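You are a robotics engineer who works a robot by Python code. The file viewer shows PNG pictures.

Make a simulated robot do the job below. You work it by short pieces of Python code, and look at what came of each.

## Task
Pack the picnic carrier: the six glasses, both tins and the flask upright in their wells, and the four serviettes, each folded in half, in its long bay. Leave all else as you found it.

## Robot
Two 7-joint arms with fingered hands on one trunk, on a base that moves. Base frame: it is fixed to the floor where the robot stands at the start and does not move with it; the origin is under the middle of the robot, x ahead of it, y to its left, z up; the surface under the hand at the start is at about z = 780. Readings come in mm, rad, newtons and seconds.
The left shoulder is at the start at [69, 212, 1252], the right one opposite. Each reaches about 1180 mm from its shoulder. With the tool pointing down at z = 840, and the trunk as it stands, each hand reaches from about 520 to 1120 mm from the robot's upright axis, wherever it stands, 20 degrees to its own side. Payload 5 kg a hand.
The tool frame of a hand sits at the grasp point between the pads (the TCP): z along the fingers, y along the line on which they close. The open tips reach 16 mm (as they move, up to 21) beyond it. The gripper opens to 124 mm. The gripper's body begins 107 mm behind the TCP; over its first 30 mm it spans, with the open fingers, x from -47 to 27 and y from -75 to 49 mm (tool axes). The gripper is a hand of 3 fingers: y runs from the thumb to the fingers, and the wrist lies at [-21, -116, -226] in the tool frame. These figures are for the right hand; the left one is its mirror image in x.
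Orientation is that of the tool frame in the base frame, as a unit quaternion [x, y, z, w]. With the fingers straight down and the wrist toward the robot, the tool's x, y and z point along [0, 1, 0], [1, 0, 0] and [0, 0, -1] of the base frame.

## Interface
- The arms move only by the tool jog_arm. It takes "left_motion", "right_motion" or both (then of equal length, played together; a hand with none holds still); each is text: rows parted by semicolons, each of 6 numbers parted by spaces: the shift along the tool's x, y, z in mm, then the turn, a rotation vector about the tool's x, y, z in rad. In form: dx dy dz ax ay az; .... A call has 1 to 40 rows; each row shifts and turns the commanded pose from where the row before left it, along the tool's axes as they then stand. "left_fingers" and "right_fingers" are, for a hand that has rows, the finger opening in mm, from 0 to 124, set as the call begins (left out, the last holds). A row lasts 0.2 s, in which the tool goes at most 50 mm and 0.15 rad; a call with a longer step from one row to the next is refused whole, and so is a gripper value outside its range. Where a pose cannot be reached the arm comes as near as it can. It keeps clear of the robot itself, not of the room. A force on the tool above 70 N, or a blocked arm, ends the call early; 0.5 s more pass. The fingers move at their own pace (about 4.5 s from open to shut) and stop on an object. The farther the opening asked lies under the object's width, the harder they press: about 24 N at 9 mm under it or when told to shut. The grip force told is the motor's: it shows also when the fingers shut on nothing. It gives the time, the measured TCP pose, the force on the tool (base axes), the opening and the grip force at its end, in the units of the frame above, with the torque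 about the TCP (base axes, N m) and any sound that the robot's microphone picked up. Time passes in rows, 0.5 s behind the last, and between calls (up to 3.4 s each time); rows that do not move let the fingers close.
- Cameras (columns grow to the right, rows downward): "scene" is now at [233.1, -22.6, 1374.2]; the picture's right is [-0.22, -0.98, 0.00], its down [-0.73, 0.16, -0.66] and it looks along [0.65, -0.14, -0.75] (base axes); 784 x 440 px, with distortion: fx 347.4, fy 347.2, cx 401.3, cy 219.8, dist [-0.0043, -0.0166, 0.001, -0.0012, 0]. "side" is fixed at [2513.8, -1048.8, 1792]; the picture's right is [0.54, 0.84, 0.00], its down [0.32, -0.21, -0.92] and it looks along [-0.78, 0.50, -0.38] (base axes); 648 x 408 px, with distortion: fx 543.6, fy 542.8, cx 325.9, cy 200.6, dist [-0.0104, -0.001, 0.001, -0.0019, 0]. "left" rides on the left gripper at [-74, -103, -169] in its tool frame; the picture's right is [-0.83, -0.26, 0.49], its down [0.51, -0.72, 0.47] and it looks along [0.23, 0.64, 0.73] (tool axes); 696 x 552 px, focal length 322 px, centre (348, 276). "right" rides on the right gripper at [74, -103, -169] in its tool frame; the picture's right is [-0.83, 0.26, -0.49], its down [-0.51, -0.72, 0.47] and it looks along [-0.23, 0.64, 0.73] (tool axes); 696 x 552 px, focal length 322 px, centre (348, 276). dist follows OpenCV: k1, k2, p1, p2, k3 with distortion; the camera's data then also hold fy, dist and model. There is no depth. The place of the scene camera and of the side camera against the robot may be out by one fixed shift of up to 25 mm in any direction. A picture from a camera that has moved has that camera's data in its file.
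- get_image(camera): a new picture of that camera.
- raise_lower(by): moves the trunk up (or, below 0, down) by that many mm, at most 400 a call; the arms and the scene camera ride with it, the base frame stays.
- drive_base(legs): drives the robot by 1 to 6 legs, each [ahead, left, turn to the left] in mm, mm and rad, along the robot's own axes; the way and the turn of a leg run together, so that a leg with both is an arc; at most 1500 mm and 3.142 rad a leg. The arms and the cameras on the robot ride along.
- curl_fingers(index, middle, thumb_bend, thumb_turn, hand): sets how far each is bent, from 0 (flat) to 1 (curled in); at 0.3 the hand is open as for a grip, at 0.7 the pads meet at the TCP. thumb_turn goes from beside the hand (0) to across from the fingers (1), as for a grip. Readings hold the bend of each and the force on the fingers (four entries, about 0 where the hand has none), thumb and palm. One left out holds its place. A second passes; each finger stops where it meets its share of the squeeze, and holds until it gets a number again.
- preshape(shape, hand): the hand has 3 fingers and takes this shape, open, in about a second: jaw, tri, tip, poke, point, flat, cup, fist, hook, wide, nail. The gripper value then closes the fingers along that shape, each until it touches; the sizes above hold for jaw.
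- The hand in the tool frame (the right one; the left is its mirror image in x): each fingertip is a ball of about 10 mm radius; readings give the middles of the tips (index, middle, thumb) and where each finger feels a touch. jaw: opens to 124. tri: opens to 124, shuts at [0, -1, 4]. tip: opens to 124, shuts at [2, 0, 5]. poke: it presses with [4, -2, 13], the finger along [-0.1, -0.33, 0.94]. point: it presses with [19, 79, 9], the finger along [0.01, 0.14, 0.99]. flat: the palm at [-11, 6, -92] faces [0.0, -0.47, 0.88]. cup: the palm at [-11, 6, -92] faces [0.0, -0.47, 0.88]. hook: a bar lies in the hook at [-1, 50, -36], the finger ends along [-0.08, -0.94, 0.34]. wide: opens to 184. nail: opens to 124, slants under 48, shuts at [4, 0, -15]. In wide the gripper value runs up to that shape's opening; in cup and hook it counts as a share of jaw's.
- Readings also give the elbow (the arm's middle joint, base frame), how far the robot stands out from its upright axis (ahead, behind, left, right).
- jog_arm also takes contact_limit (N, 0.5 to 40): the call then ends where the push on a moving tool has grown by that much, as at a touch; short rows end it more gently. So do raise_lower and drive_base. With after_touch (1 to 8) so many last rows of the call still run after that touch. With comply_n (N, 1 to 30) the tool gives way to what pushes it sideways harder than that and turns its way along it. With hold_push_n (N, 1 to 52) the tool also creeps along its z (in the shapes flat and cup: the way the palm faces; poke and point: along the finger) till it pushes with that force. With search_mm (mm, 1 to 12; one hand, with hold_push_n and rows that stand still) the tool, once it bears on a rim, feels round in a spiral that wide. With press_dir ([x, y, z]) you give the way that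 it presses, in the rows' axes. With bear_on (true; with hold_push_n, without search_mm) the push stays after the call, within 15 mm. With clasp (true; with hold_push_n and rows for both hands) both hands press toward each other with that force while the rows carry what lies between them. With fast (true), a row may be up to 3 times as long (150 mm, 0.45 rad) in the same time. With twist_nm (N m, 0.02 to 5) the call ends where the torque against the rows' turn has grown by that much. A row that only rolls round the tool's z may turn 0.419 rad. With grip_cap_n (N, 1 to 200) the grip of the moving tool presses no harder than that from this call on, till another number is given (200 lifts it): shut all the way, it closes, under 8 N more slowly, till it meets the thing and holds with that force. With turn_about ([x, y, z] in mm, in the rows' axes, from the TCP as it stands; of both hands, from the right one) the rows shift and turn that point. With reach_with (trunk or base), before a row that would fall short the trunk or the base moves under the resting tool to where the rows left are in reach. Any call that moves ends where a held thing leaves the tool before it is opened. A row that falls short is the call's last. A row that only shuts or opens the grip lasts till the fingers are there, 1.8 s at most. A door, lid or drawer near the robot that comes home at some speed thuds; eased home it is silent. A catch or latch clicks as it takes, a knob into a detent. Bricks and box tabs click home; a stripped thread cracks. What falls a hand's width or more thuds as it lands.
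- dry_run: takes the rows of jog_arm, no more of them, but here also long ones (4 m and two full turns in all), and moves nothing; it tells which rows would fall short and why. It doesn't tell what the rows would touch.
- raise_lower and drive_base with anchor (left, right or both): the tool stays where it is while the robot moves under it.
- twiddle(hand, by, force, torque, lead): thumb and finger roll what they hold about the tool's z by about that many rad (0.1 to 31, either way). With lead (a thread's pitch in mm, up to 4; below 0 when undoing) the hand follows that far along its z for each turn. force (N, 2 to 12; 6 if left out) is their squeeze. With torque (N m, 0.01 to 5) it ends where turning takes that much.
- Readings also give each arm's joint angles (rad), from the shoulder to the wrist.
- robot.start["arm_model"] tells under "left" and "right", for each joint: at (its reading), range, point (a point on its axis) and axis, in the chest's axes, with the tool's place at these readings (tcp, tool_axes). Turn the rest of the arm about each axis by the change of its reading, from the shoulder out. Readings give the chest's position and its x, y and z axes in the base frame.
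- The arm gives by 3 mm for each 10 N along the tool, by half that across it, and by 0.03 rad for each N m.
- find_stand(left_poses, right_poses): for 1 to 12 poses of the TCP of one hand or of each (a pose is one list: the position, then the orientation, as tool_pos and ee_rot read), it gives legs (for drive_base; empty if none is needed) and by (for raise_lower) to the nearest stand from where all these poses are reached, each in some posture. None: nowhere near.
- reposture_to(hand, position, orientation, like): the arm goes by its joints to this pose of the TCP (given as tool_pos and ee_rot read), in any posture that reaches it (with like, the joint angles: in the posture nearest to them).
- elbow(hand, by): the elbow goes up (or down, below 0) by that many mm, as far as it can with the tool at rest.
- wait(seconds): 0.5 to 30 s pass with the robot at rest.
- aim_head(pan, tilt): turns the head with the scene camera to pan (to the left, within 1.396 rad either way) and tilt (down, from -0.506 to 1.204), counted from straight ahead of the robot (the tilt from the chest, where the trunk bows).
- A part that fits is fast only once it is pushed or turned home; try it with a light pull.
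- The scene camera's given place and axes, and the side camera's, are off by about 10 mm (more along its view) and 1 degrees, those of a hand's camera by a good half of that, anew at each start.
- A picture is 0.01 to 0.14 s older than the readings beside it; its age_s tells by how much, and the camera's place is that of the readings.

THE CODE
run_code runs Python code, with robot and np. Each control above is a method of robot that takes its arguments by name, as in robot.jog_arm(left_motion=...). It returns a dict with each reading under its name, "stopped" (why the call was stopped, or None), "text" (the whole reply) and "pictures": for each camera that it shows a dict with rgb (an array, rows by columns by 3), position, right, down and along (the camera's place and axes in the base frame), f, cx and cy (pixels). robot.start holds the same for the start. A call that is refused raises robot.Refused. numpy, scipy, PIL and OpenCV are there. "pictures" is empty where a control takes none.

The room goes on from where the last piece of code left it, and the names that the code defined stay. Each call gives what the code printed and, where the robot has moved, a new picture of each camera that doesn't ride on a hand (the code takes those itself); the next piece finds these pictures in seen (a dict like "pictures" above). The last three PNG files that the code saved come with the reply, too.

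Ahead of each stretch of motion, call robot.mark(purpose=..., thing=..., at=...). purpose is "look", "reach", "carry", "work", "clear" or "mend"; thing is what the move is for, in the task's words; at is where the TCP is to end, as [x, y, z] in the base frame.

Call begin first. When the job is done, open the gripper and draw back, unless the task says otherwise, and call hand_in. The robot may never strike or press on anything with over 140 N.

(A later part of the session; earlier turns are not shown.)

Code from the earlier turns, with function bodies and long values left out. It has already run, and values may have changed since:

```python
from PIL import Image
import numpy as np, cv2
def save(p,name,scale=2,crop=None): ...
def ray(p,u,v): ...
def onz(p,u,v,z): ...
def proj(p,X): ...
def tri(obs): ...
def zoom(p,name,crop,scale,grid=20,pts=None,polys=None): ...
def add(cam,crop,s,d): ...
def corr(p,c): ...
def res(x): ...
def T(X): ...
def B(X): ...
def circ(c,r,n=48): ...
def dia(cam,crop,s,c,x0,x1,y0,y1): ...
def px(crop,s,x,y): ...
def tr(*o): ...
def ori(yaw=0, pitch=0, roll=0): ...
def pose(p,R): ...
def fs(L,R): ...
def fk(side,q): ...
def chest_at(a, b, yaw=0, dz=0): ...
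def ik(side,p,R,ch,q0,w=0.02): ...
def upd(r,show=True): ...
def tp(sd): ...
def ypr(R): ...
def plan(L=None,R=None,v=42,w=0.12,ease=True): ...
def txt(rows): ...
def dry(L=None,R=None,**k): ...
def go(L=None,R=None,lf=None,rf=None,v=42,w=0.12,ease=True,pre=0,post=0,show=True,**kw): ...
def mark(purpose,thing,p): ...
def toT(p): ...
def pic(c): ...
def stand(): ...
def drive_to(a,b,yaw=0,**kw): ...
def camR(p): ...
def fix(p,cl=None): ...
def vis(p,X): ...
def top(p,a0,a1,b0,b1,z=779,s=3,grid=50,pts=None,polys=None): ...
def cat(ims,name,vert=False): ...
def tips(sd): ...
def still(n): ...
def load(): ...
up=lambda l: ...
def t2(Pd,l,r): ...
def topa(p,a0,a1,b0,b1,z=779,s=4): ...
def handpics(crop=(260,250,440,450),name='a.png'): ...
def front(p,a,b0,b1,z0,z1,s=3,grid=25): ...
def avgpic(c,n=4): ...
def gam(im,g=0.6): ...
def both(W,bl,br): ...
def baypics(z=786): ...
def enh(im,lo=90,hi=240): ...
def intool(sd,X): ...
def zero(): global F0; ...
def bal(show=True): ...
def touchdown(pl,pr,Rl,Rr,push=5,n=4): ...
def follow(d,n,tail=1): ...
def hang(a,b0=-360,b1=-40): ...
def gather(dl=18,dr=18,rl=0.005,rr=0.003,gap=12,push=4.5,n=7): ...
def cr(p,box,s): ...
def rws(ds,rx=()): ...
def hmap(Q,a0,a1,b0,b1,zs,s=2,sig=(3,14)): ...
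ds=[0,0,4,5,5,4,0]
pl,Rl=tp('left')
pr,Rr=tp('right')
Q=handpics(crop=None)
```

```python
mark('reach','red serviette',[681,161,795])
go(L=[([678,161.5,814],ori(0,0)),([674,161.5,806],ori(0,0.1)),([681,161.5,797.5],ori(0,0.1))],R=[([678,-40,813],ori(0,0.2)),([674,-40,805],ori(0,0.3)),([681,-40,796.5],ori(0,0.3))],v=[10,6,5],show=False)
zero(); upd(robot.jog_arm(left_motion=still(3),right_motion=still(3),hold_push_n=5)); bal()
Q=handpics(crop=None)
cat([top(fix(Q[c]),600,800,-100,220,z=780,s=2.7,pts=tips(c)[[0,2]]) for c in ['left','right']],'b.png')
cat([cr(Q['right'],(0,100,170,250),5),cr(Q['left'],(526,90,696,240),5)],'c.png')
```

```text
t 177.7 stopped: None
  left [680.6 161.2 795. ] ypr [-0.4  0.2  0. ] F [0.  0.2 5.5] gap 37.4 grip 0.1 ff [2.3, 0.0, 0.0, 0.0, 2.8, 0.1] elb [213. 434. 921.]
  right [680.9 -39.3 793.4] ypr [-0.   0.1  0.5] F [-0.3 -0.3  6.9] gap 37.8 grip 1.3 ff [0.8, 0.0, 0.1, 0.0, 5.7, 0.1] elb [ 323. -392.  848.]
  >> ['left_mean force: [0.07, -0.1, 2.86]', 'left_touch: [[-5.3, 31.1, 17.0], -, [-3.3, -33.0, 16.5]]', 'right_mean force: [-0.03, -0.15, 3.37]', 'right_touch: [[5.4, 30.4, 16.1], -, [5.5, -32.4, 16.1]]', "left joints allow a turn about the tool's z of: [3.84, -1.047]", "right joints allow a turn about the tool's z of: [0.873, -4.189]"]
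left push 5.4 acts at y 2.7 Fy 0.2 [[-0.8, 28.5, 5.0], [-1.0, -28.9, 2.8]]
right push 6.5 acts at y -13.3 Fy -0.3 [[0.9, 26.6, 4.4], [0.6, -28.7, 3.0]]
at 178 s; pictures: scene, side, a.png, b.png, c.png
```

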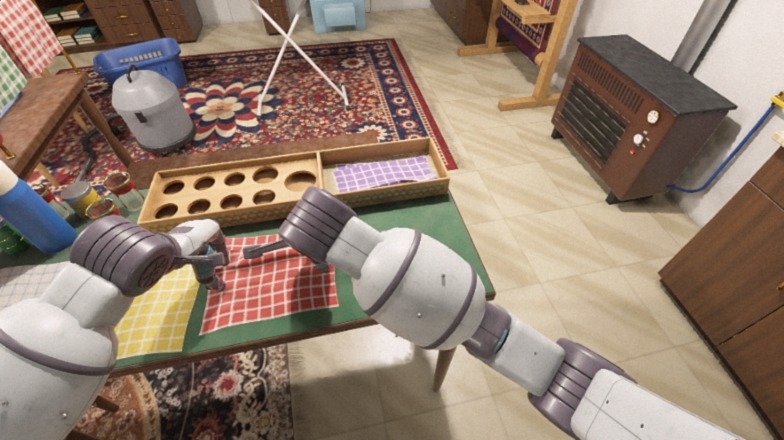

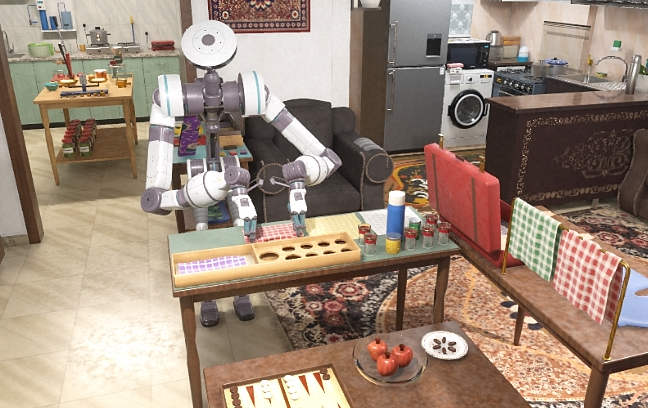

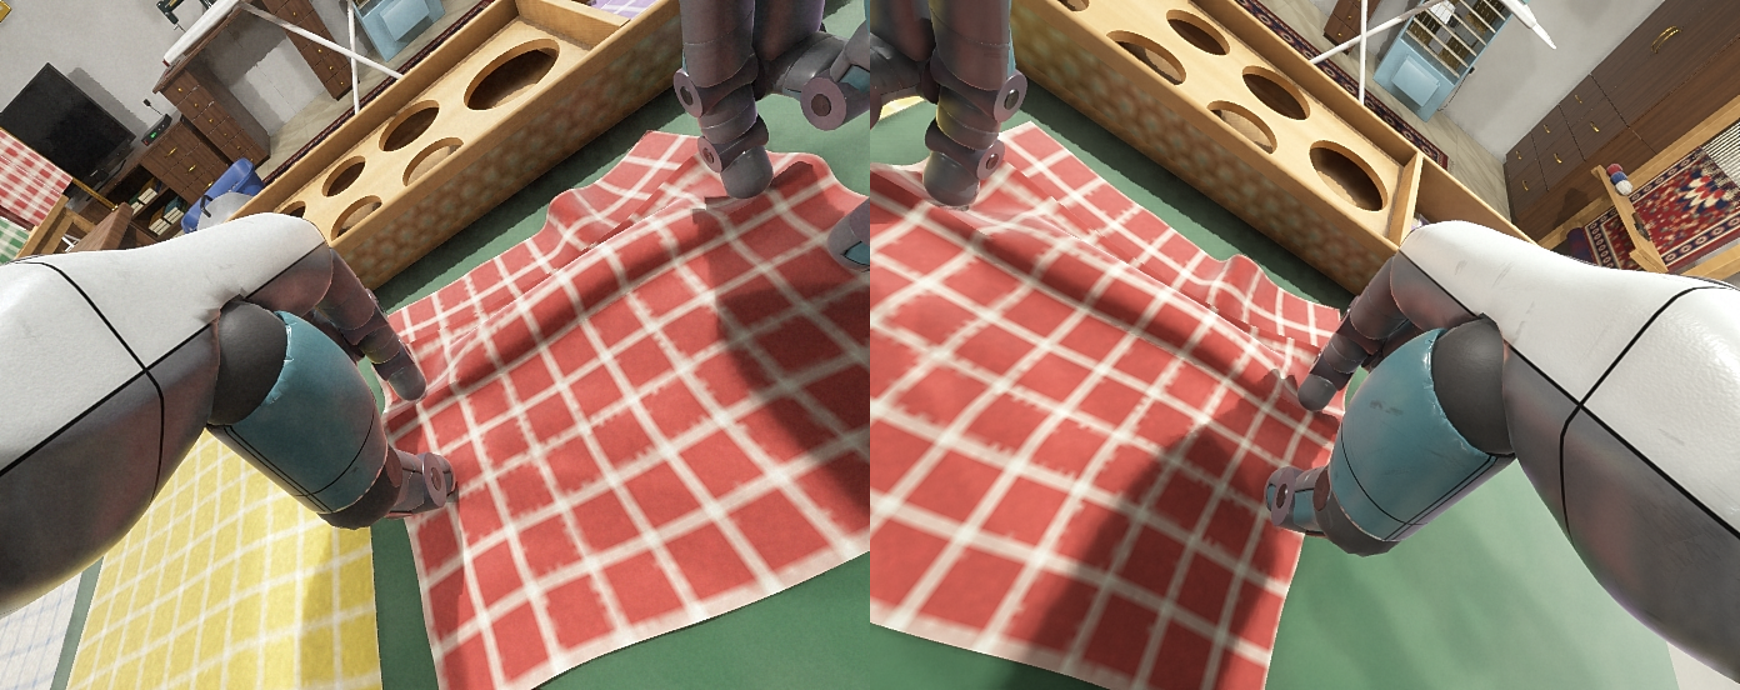

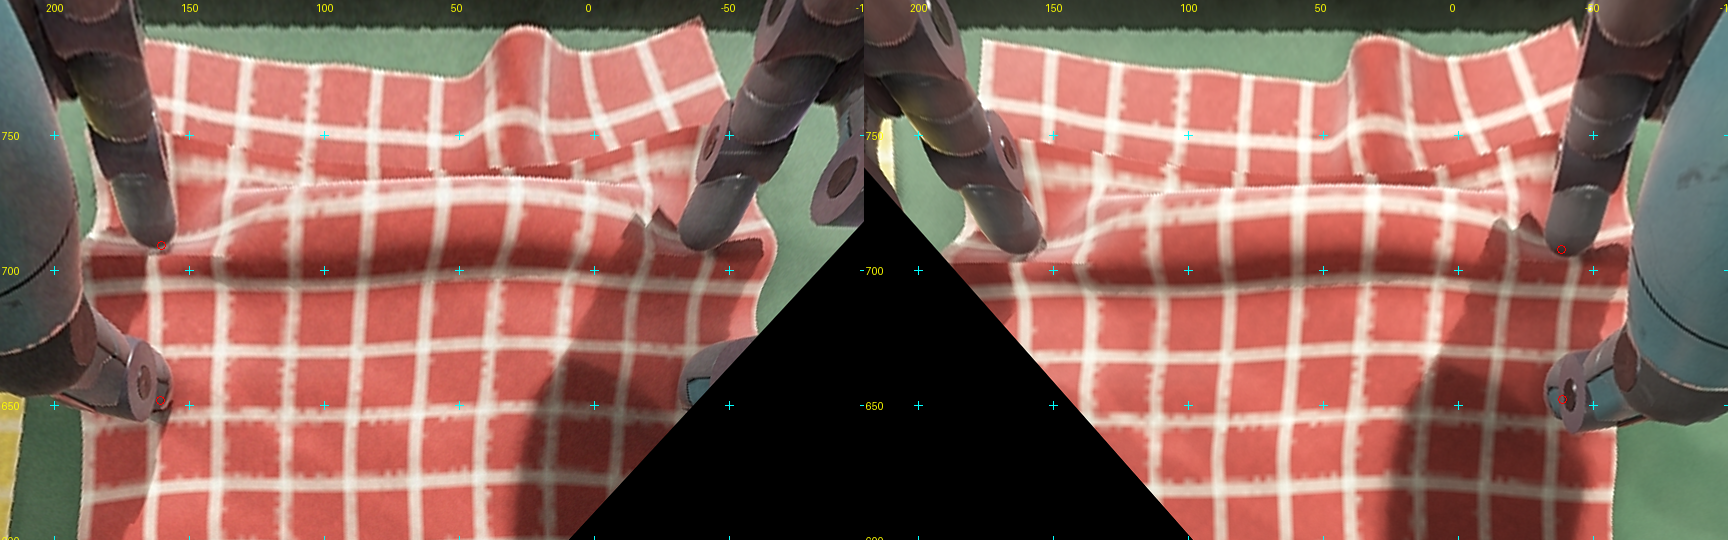

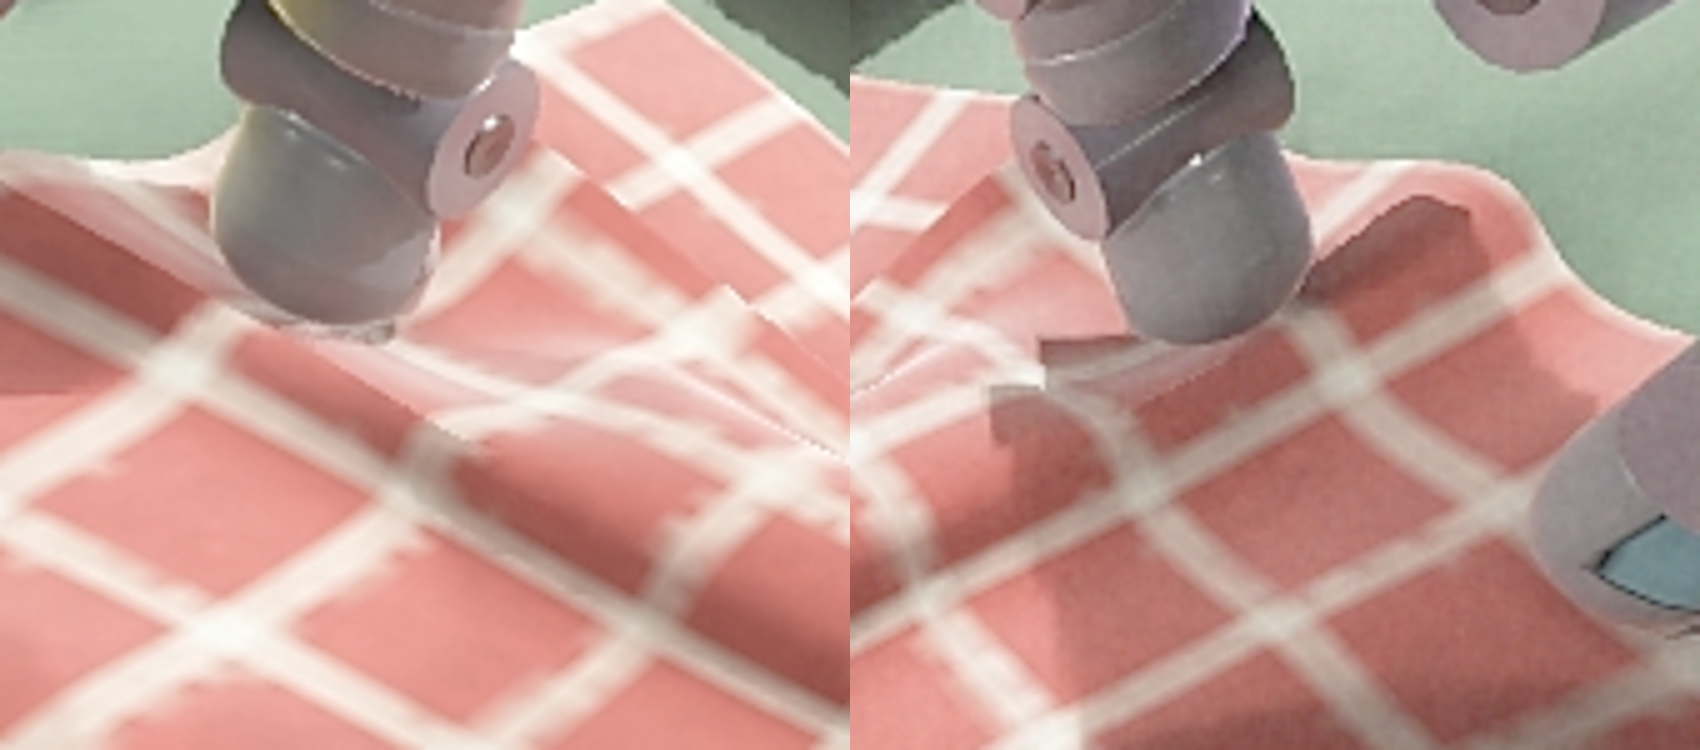

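```python
mark('work','red serviette',[671,161,795])
upd(robot.jog_arm(left_motion=up([6,8]),right_motion=up([6,8])),False)
go(L=[([678.5,161.5,808],ori(0,0.2))],R=[([676.5,-40,807],ori(0,0.4))],v=1.2,lf=19,rf=19,post=1,show=False)
o=touchdown([679,161.5,797],[677,-40,796],ori(0,0.3),ori(0,0.5),push=4.5,n=3)
Q=handpics(crop=None)
cat([top(fix(Q[c]),600,800,-100,220,z=780,s=2.7,pts=tips(c)[[0,2]]) for c in ['left','right']],'b.png')
cat([cr(Q['right'],(0,100,170,250),5),cr(Q['left'],(526,90,696,240),5)],'c.png')
```

```text
t 181.9 stopped: None
  left [678.8 161.8 795.2] ypr [0.1 0.2 0. ] F [0.4 0.2 5.3] gap 20.7 grip 0.0 ff [2.1, 0.0, 0.1, 0.0, 2.1, 0.0] elb [211. 434. 920.]
  right [675.9 -40.3 793.9] ypr [-0.   0.3 -0.1] F [0.  0.  5.9] gap 18.7 grip 0.1 ff [0.9, 0.0, 0.0, 0.0, 4.4, 0.0] elb [ 320. -391.  847.]
  >> ['left_mean force: [0.26, -0.14, 3.01]', 'left_touch: [[-5.4, 21.4, 16.9], -, [-5.0, -23.9, 15.9]]', 'right_mean force: [0.1, -0.02, 2.79]', 'right_touch: [[5.8, 20.6, 18.2], -, [4.4, -24.4, 16.1]]', "left joints allow a turn about the tool's z of: [3.84, -1.047]", "right joints allow a turn about the tool's z of: [0.873, -4.189]"]
left push 5.1 acts at y -1.8 Fy 0.1 [[-2.2, 18.8, 4.5], [-0.4, -19.8, 2.2]]
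right push 5.4 acts at y -13.3 Fy 0.0 [[2.2, 19.3, 5.0], [-0.7, -20.1, 2.4]]
at 182 s; pictures: scene, side, a.png, b.png, c.png
```

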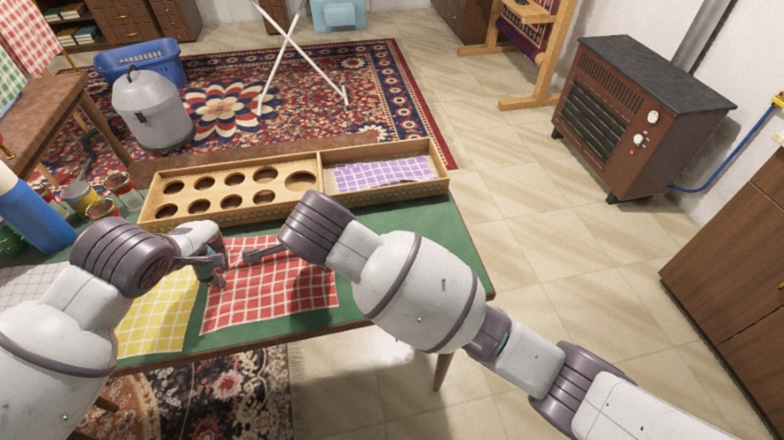

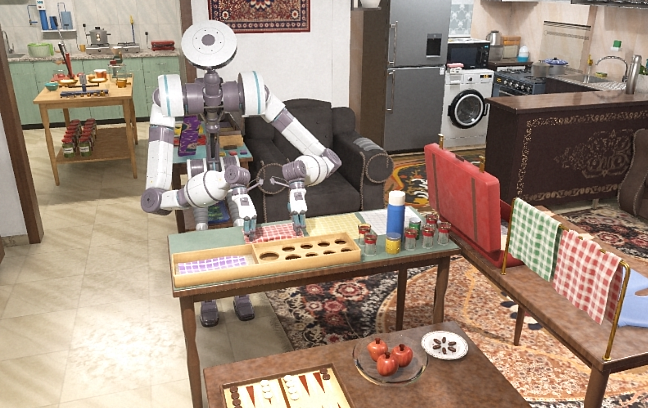

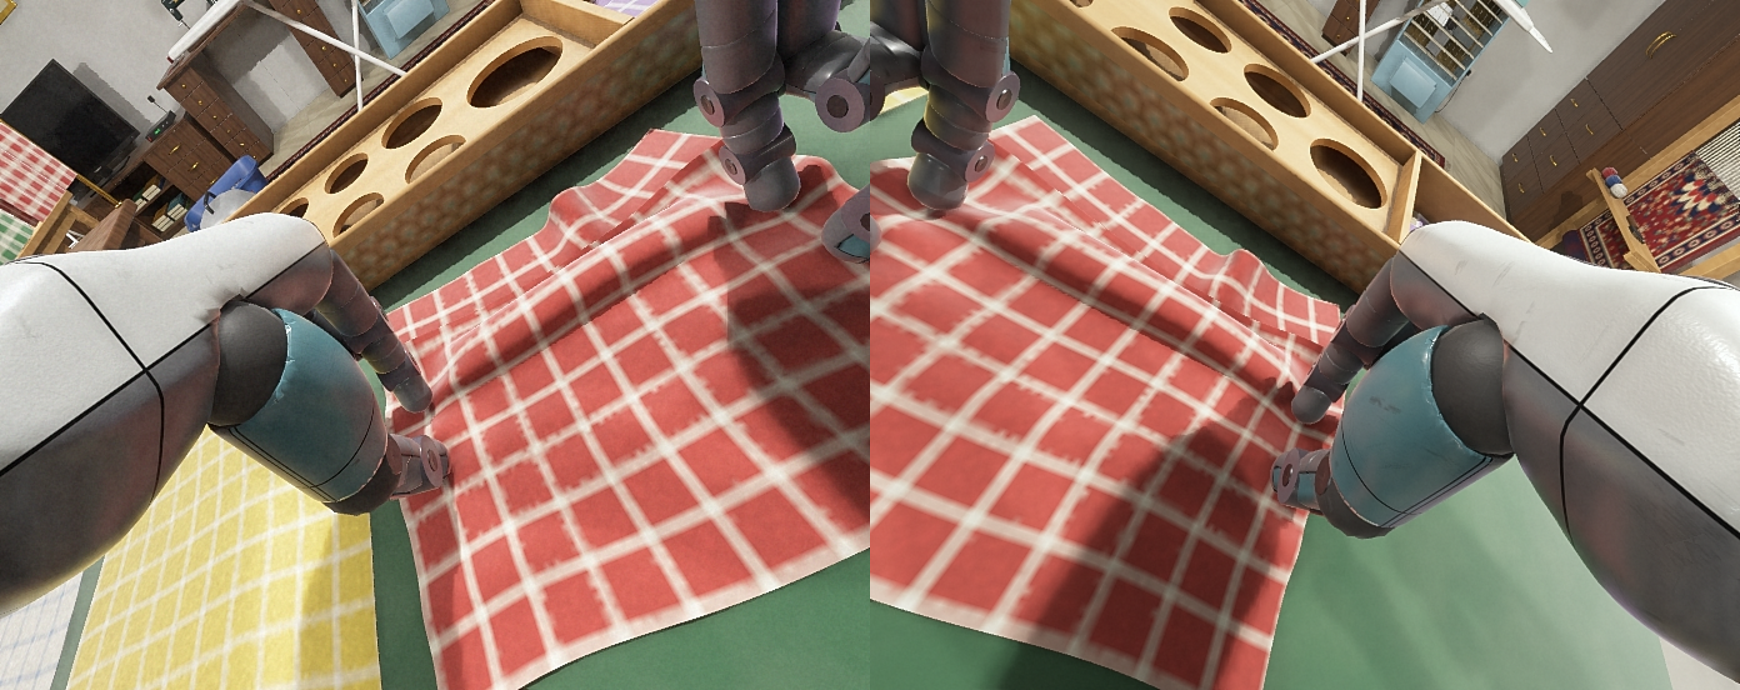

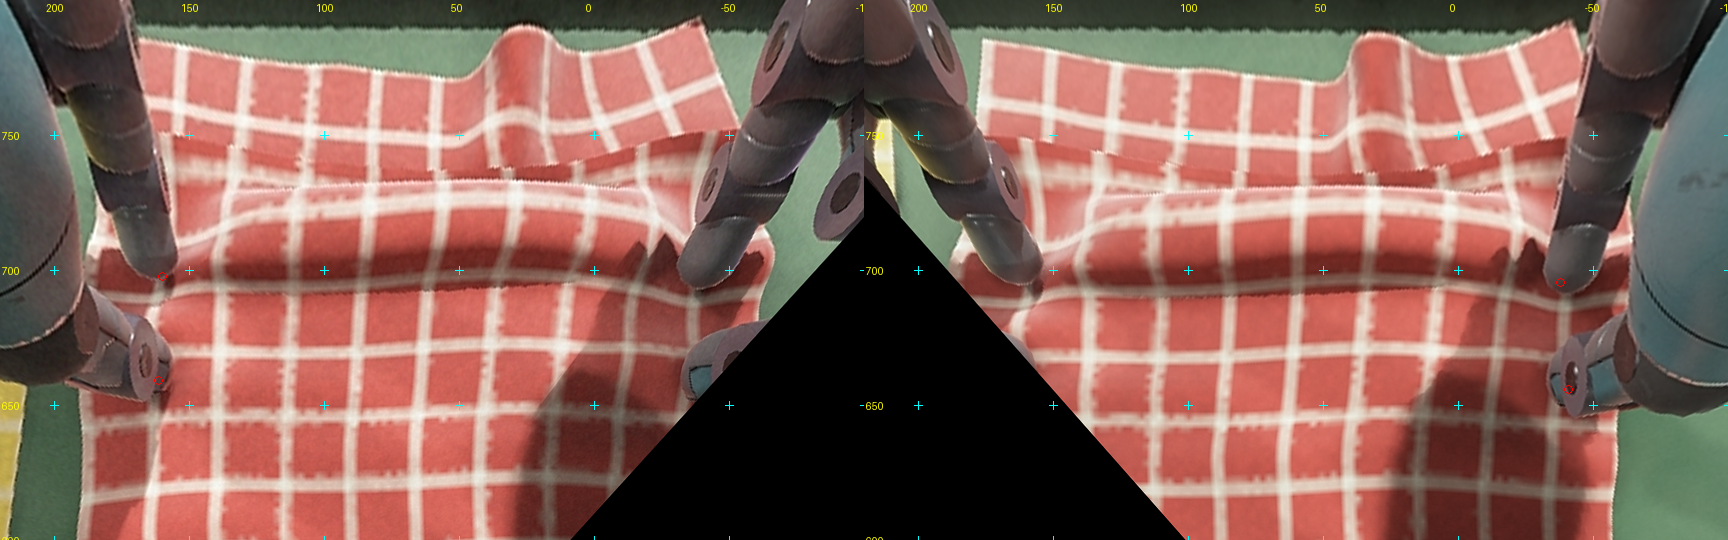

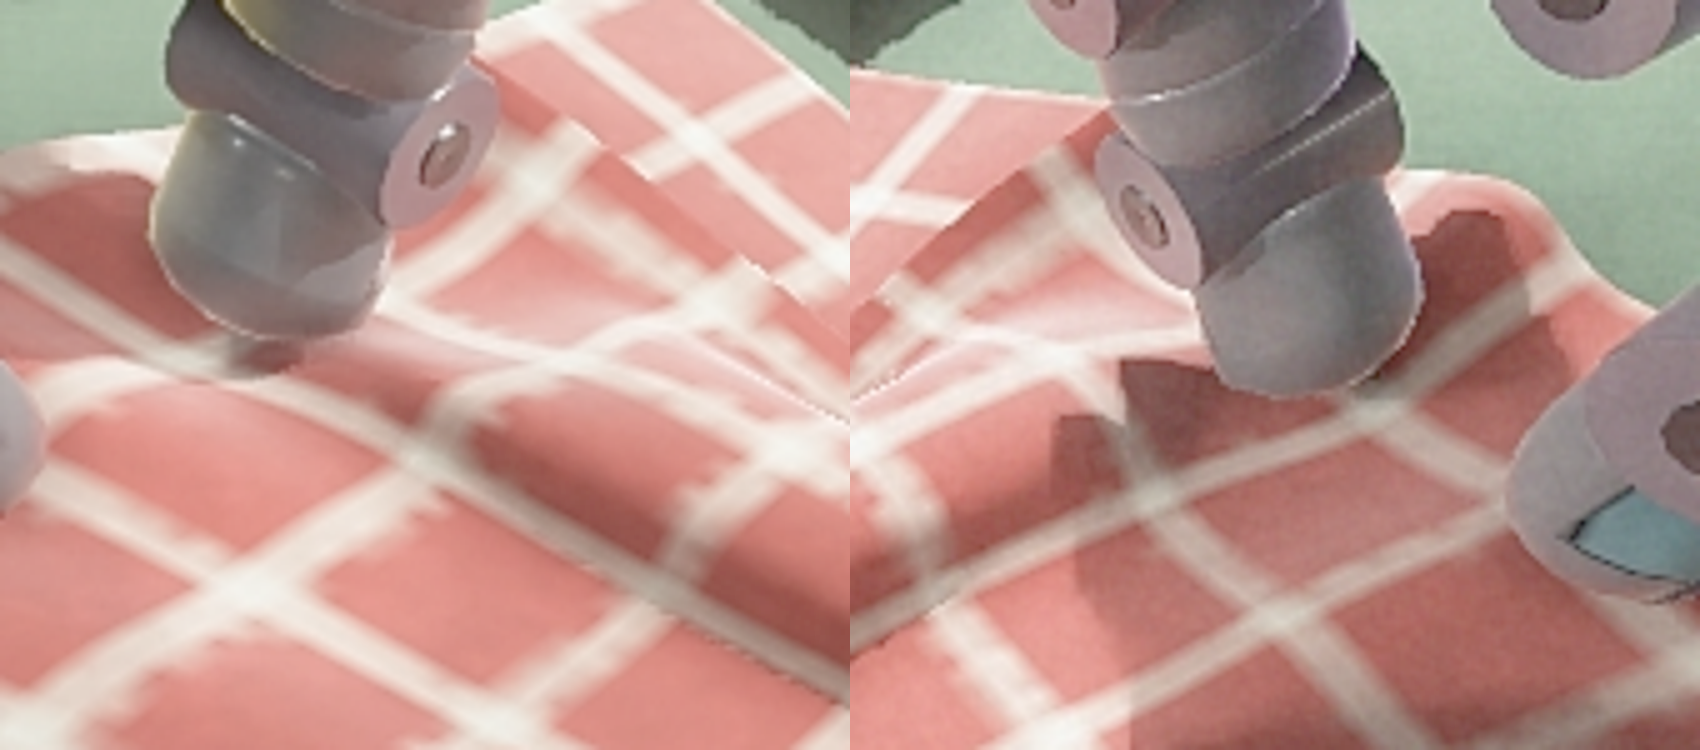

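```python
r=upd(robot.jog_arm(left_motion=rws([0]*6),right_motion=rws([0]*6),left_fingers=3,right_fingers=3,hold_push_n=4,grip_cap_n=12)); bal()
Q=handpics(crop=None)
cat([top(fix(Q[c]),600,800,-100,220,z=780,s=2.7,pts=tips(c)[[0,2]]) for c in ['left','right']],'b.png')
cat([cr(Q['right'],(0,100,170,250),5),cr(Q['left'],(526,90,696,240),5)],'c.png')
```

```text
t 184.4 stopped: None
  left [678.2 161.5 794. ] ypr [0.1 0.2 0. ] F [ 0.5 -0.4  3. ] gap 4.3 grip 7.5 ff [3.7, 0.0, 0.0, 0.0, 0.0, 0.0] elb [210. 434. 920.]
  right [676.3 -39.8 794.1] ypr [-0.   0.4 -0.2] F [0.6 0.3 3.4] gap 3.5 grip 1.7 ff [0.0, 0.1, 0.0, 0.1, 0.1, 0.0] elb [ 320. -391.  846.]
  >> ['left_mean force: [-0.14, -0.72, 3.54]', 'left_touch: [[-6.2, 5.4, 9.9], -, -]', 'right_mean force: [0.81, 0.3, 3.31]', "left joints allow a turn about the tool's z of: [3.84, -1.047]", "right joints allow a turn about the tool's z of: [0.873, -4.189]"]
left push 2.8 acts at y 33.8 Fy 0.3 [[-4.5, 6.3, 4.7], [0.6, -7.6, 1.8]]
right push 2.9 acts at y 7.7 Fy 0.6 [[4.5, 7.4, 4.2], [1.1, -7.9, 1.8]]
at 185 s; pictures: scene, side, a.png, b.png, c.png
```

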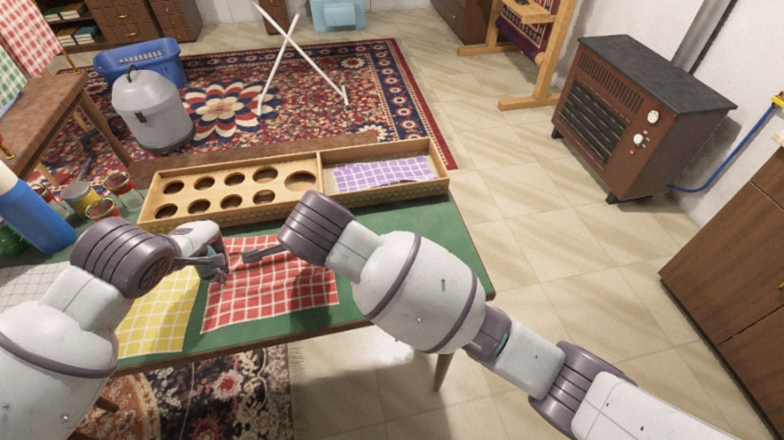

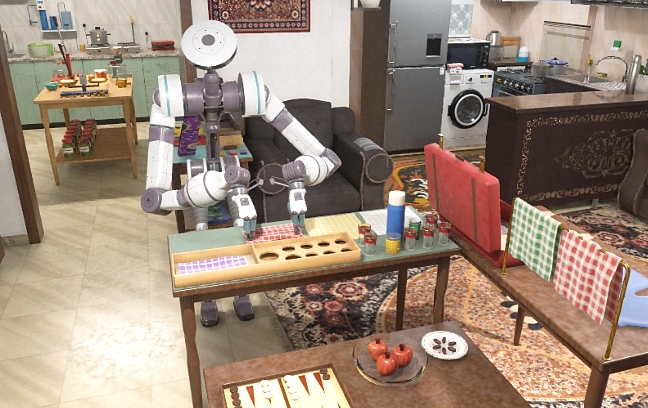

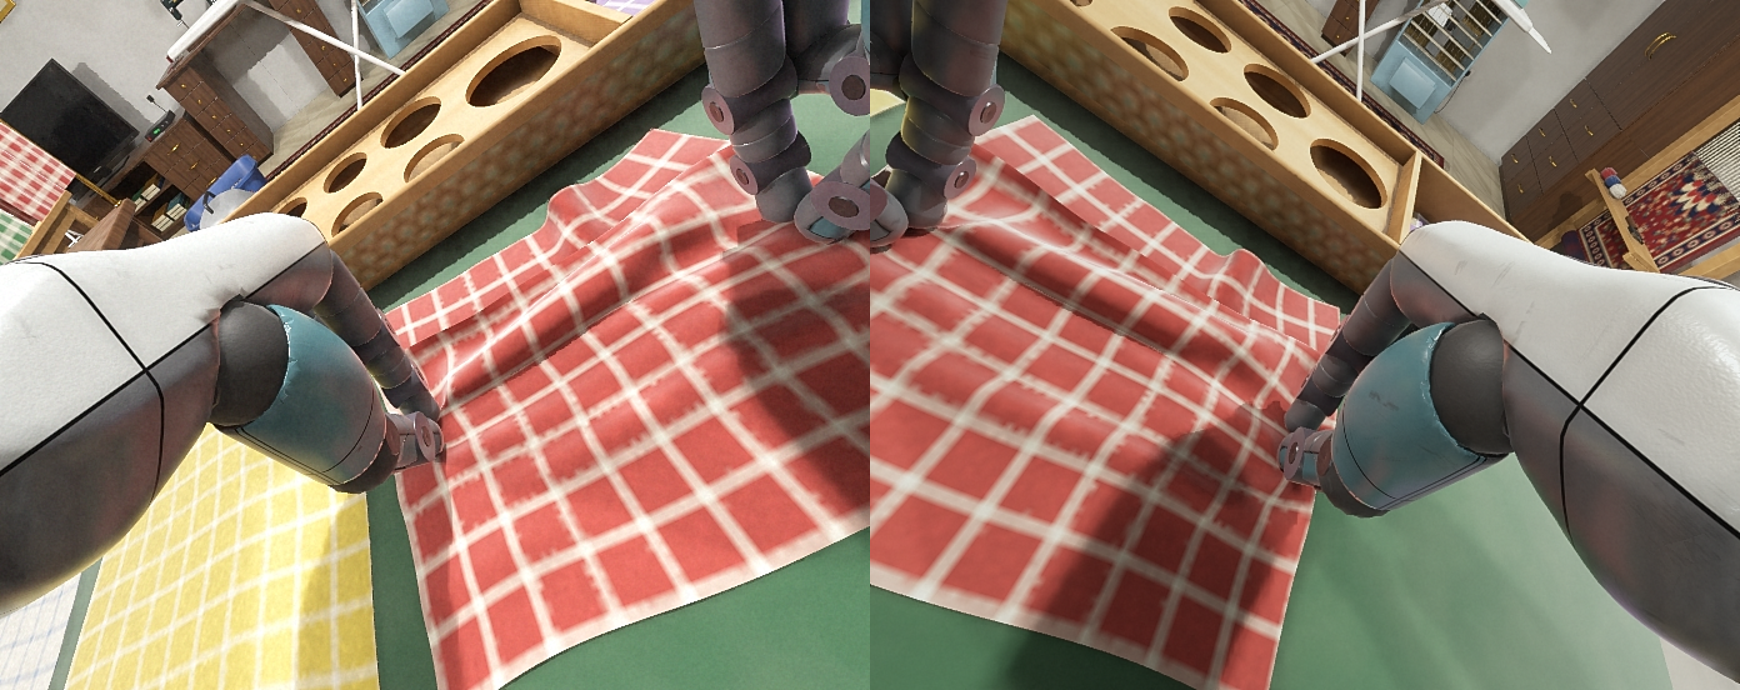

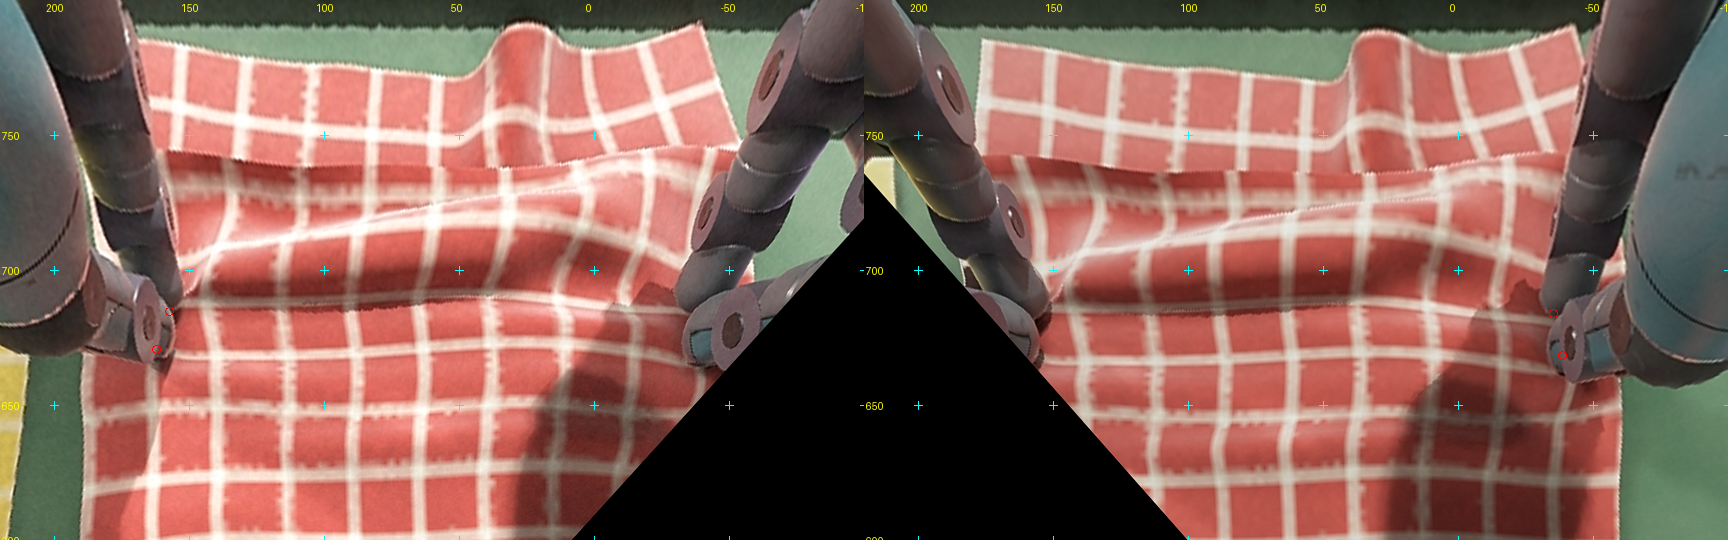

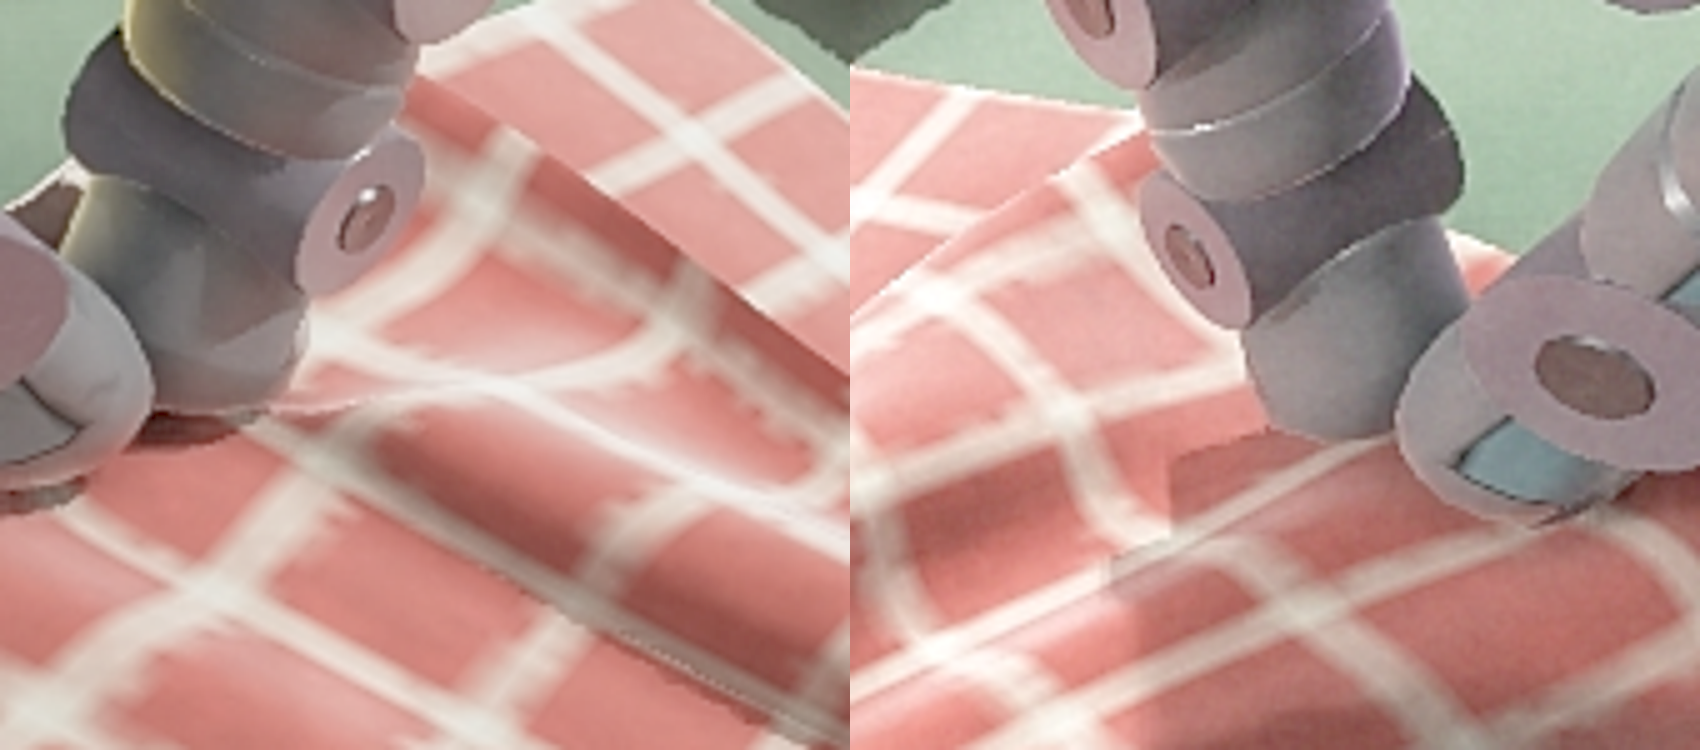

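```python
Q={c:avgpic(c,5) for c in ['left','right']}
# per-row disparity on the long lines, with da offset estimated on the flat near part
def prof(Q,bs,a0=580,a1=780,s=4,z=780):
    I={c:np.asarray(top(fix(Q[c]),a0,a1,-70,190,z=z,s=s,grid=0)).astype(float)[...,1] for c in Q}
    return I
I=prof(Q,None)
cat([Image.fromarray(np.uint8(I[c])) for c in I],'a.png',vert=True)
Hm,Sc=hmap(Q,590,770,-30,150,np.arange(770,802,0.5),s=3,sig=(2.5,25))
aa=770-(np.arange(Hm.shape[0])+.5)/3
for i in range(10,Hm.shape[0]-10,6): print(int(aa[i]),[float(Hm[i,int((150-b)*3)]) for b in [110,85,60,35,10]])
```

```text
766 [772.0, 771.0, 771.5, 782.5, 776.5]
764 [772.0, 771.5, 771.5, 779.5, 774.5]
762 [772.0, 771.5, 772.5, 783.5, 775.0]
760 [772.5, 772.0, 771.5, 782.0, 776.0]
758 [770.0, 772.0, 772.5, 783.0, 773.5]
756 [770.0, 770.5, 773.0, 784.5, 775.0]
754 [771.0, 770.0, 770.0, 778.0, 773.5]
752 [770.0, 770.5, 770.0, 780.0, 774.5]
750 [771.5, 771.0, 770.5, 782.0, 773.5]
748 [773.0, 771.5, 771.5, 779.5, 774.0]
746 [774.5, 771.0, 772.5, 780.5, 775.0]
744 [776.5, 773.0, 773.5, 781.5, 776.5]
742 [778.5, 775.0, 775.0, 782.0, 778.0]
740 [775.5, 776.5, 777.0, 780.0, 772.5]
738 [777.5, 778.0, 778.5, 781.5, 774.5]
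736 [779.5, 779.5, 780.0, 777.5, 776.5]
734 [781.5, 781.5, 781.0, 779.5, 781.0]
732 [783.5, 782.0, 781.5, 780.0, 779.5]
730 [779.5, 782.5, 781.5, 778.5, 781.5]
728 [780.5, 780.0, 780.0, 780.0, 783.0]
726 [777.0, 777.0, 782.0, 781.5, 783.5]
724 [773.5, 778.5, 780.0, 782.0, 785.0]
722 [774.5, 777.0, 779.0, 783.5, 786.5]
720 [773.0, 776.5, 780.5, 785.0, 787.5]
718 [775.0, 778.5, 782.5, 786.0, 786.5]
716 [777.5, 780.5, 784.5, 788.0, 788.0]
714 [779.5, 778.0, 786.0, 789.0, 788.0]
712 [801.0, 780.5, 787.5, 790.0, 788.5]
710 [780.5, 783.5, 786.5, 787.5, 770.0]
708 [782.5, 785.5, 788.5, 789.0, 779.0]
706 [782.5, 786.5, 788.5, 788.0, 779.5]
704 [784.0, 787.0, 788.5, 787.5, 775.5]
702 [785.0, 787.5, 788.0, 785.0, 773.5]
700 [785.5, 787.5, 787.0, 783.5, 773.5]
698 [785.0, 787.0, 785.0, 777.0, 773.0]
696 [785.0, 785.5, 781.5, 777.0, 774.0]
694 [784.0, 784.5, 780.0, 777.5, 774.0]
692 [781.5, 780.0, 777.0, 772.5, 775.5]
690 [781.0, 774.5, 773.5, 772.0, 772.0]
688 [775.5, 773.5, 773.0, 773.5, 772.5]
686 [773.0, 773.0, 774.0, 775.0, 774.5]
684 [773.0, 773.5, 774.0, 774.5, 775.0]
682 [774.0, 774.0, 774.0, 775.0, 775.5]
680 [773.5, 774.0, 774.0, 775.5, 775.0]
678 [773.5, 774.0, 774.0, 774.0, 774.5]
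676 [773.5, 773.5, 774.5, 775.0, 775.0]
674 [774.5, 774.5, 773.5, 774.0, 776.0]
672 [776.0, 775.0, 775.0, 771.5, 776.0]
670 [775.5, 771.5, 773.5, 772.0, 770.0]
668 [773.5, 772.5, 773.0, 773.0, 771.0]
666 [773.0, 773.5, 773.0, 773.5, 772.0]
664 [774.5, 774.0, 773.5, 773.5, 772.5]
662 [775.0, 774.5, 774.0, 773.0, 772.5]
660 [775.5, 775.0, 774.0, 773.0, 773.0]
658 [776.0, 775.0, 774.0, 774.0, 771.5]
656 [776.5, 774.5, 773.5, 772.0, 772.0]
654 [776.0, 774.5, 773.5, 772.5, 772.5]
652 [776.5, 774.5, 773.5, 772.0, 772.0]
650 [775.5, 773.0, 773.5, 773.0, 772.5]
648 [778.0, 774.5, 772.5, 772.5, 770.5]
646 [772.5, 773.5, 772.0, 773.0, 772.5]
644 [773.0, 772.5, 773.5, 775.0, 774.5]
642 [773.5, 774.0, 775.0, 776.0, 776.0]
640 [774.5, 775.0, 776.5, 777.0, 777.0]
638 [775.5, 776.5, 777.5, 777.5, 777.5]
636 [776.5, 777.5, 778.0, 777.5, 776.5]
634 [777.0, 778.0, 778.0, 777.0, 776.0]
632 [777.0, 778.5, 778.0, 776.5, 777.0]
630 [777.5, 778.5, 777.0, 775.0, 774.0]
628 [777.0, 776.5, 775.5, 773.5, 771.0]
626 [776.5, 776.0, 774.5, 772.5, 771.0]
624 [777.5, 774.0, 772.5, 773.0, 771.5]
622 [770.0, 773.0, 772.0, 771.5, 770.5]
620 [801.5, 772.5, 772.0, 771.0, 770.5]
618 [776.5, 772.5, 772.0, 771.0, 770.5]
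616 [776.5, 772.0, 772.0, 771.5, 771.0]
614 [770.0, 772.0, 772.0, 771.5, 771.0]
612 [801.5, 772.0, 772.0, 771.5, 771.0]
610 [796.5, 772.0, 772.0, 771.5, 771.0]
608 [781.0, 772.0, 772.0, 771.5, 771.0]
606 [780.0, 772.0, 772.0, 771.5, 772.0]
604 [778.0, 772.0, 772.0, 771.5, 772.0]
602 [771.0, 772.0, 772.0, 770.0, 801.5]
600 [778.0, 773.0, 771.5, 771.5, 801.5]
598 [791.0, 771.5, 771.5, 771.0, 773.0]
596 [801.5, 771.0, 772.0, 771.5, 770.5]
594 [797.0, 771.5, 772.0, 771.5, 770.0]
at 185 s; pictures: a.png
```

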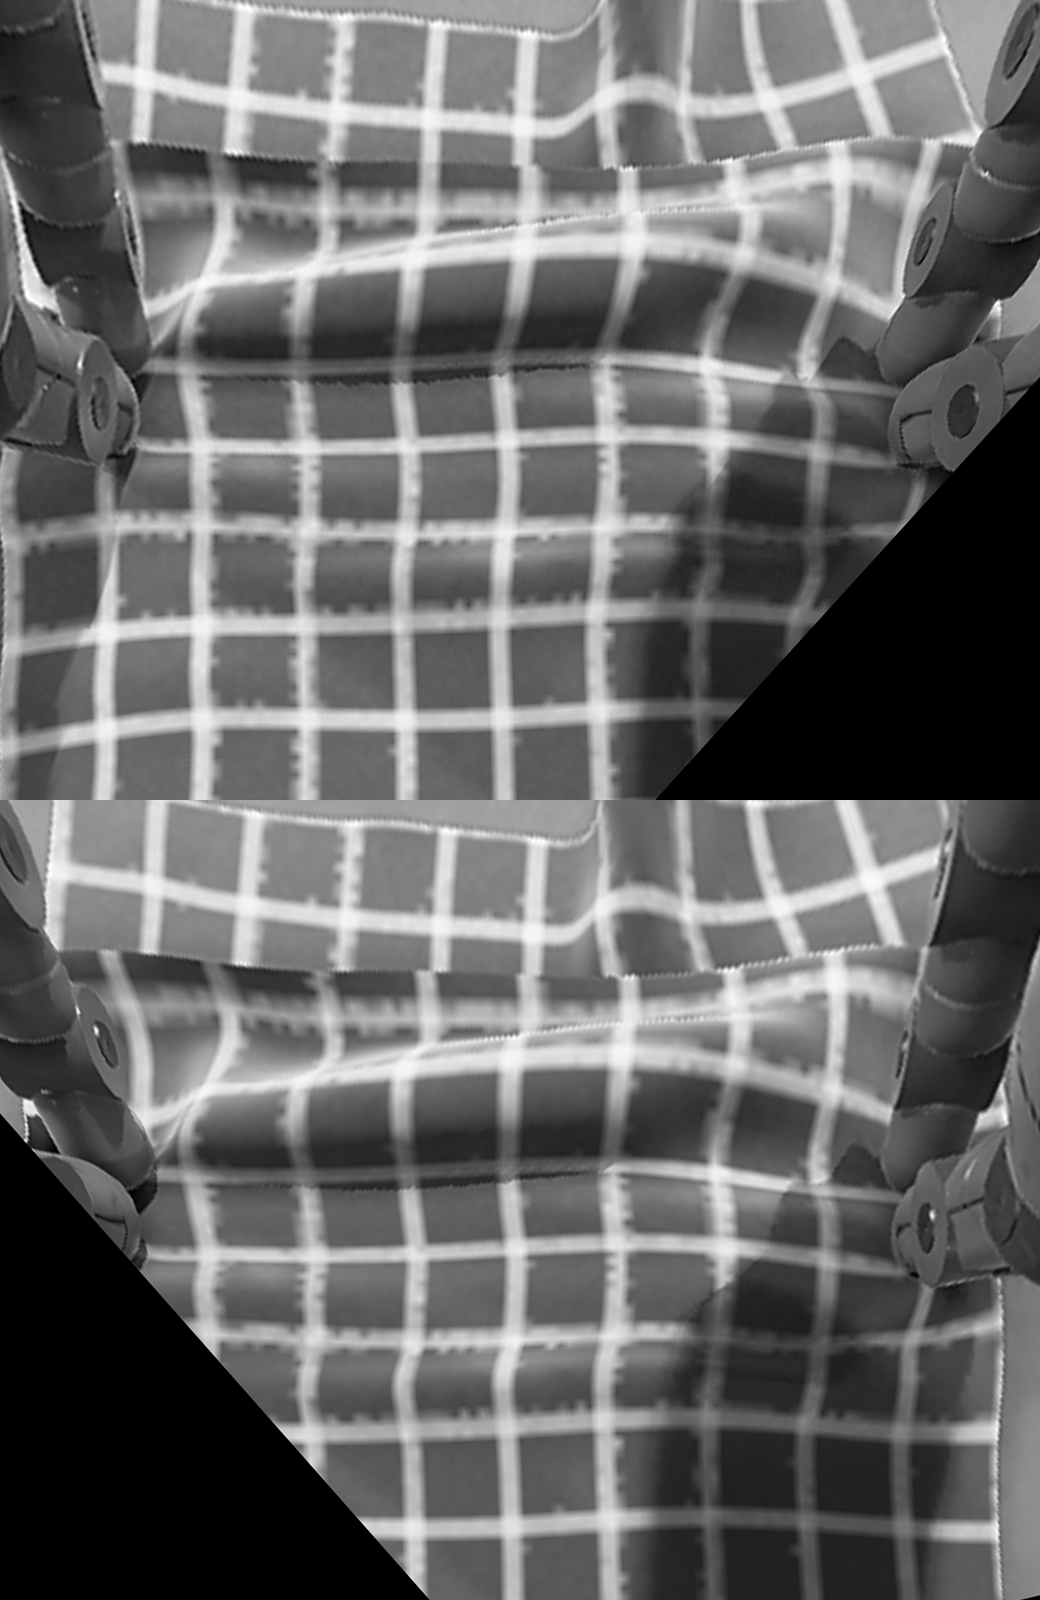

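```python
mark('mend','red serviette',[654,162,812])
upd(robot.jog_arm(left_motion=still(2)+'; '+up([4,6,6]),right_motion=still(2)+'; '+up([4,6,6]),left_fingers=46,right_fingers=46,grip_cap_n=200),False)
go(L=[([655,164,812],ori(0,-4))],R=[([654,-41,811],ori(0,-4))],v=5,post=1)
Q=handpics(crop=None)
cat([top(fix(Q[c]),540,800,-100,220,z=780,s=2.7,pts=tips(c)[[0,2]]) for c in ['left','right']],'b.png')
```

```text
t 189.8 stopped: None
  left [655.3 164.1 812.4] ypr [ 0.1 -3.6 -0.2] F [-0.4 -0.3  0. ] gap 45.6 grip 0.0 ff [0.0, 0.1, 0.0, 0.0, 0.1, 0.0] elb [212. 442. 929.]
  right [654.1 -41.  811.6] ypr [-0.2 -4.   0.3] F [-0.1  0.1  0. ] gap 46.4 grip 0.1 ff [0.0, 0.0, 0.1, 0.0, 0.1, 0.1] elb [ 323. -385.  846.]
  >> ["left joints allow a turn about the tool's z of: [3.84, -0.873]", "right joints allow a turn about the tool's z of: [0.524, -4.189]"]
at 190 s; pictures: scene, side, a.png, b.png
```

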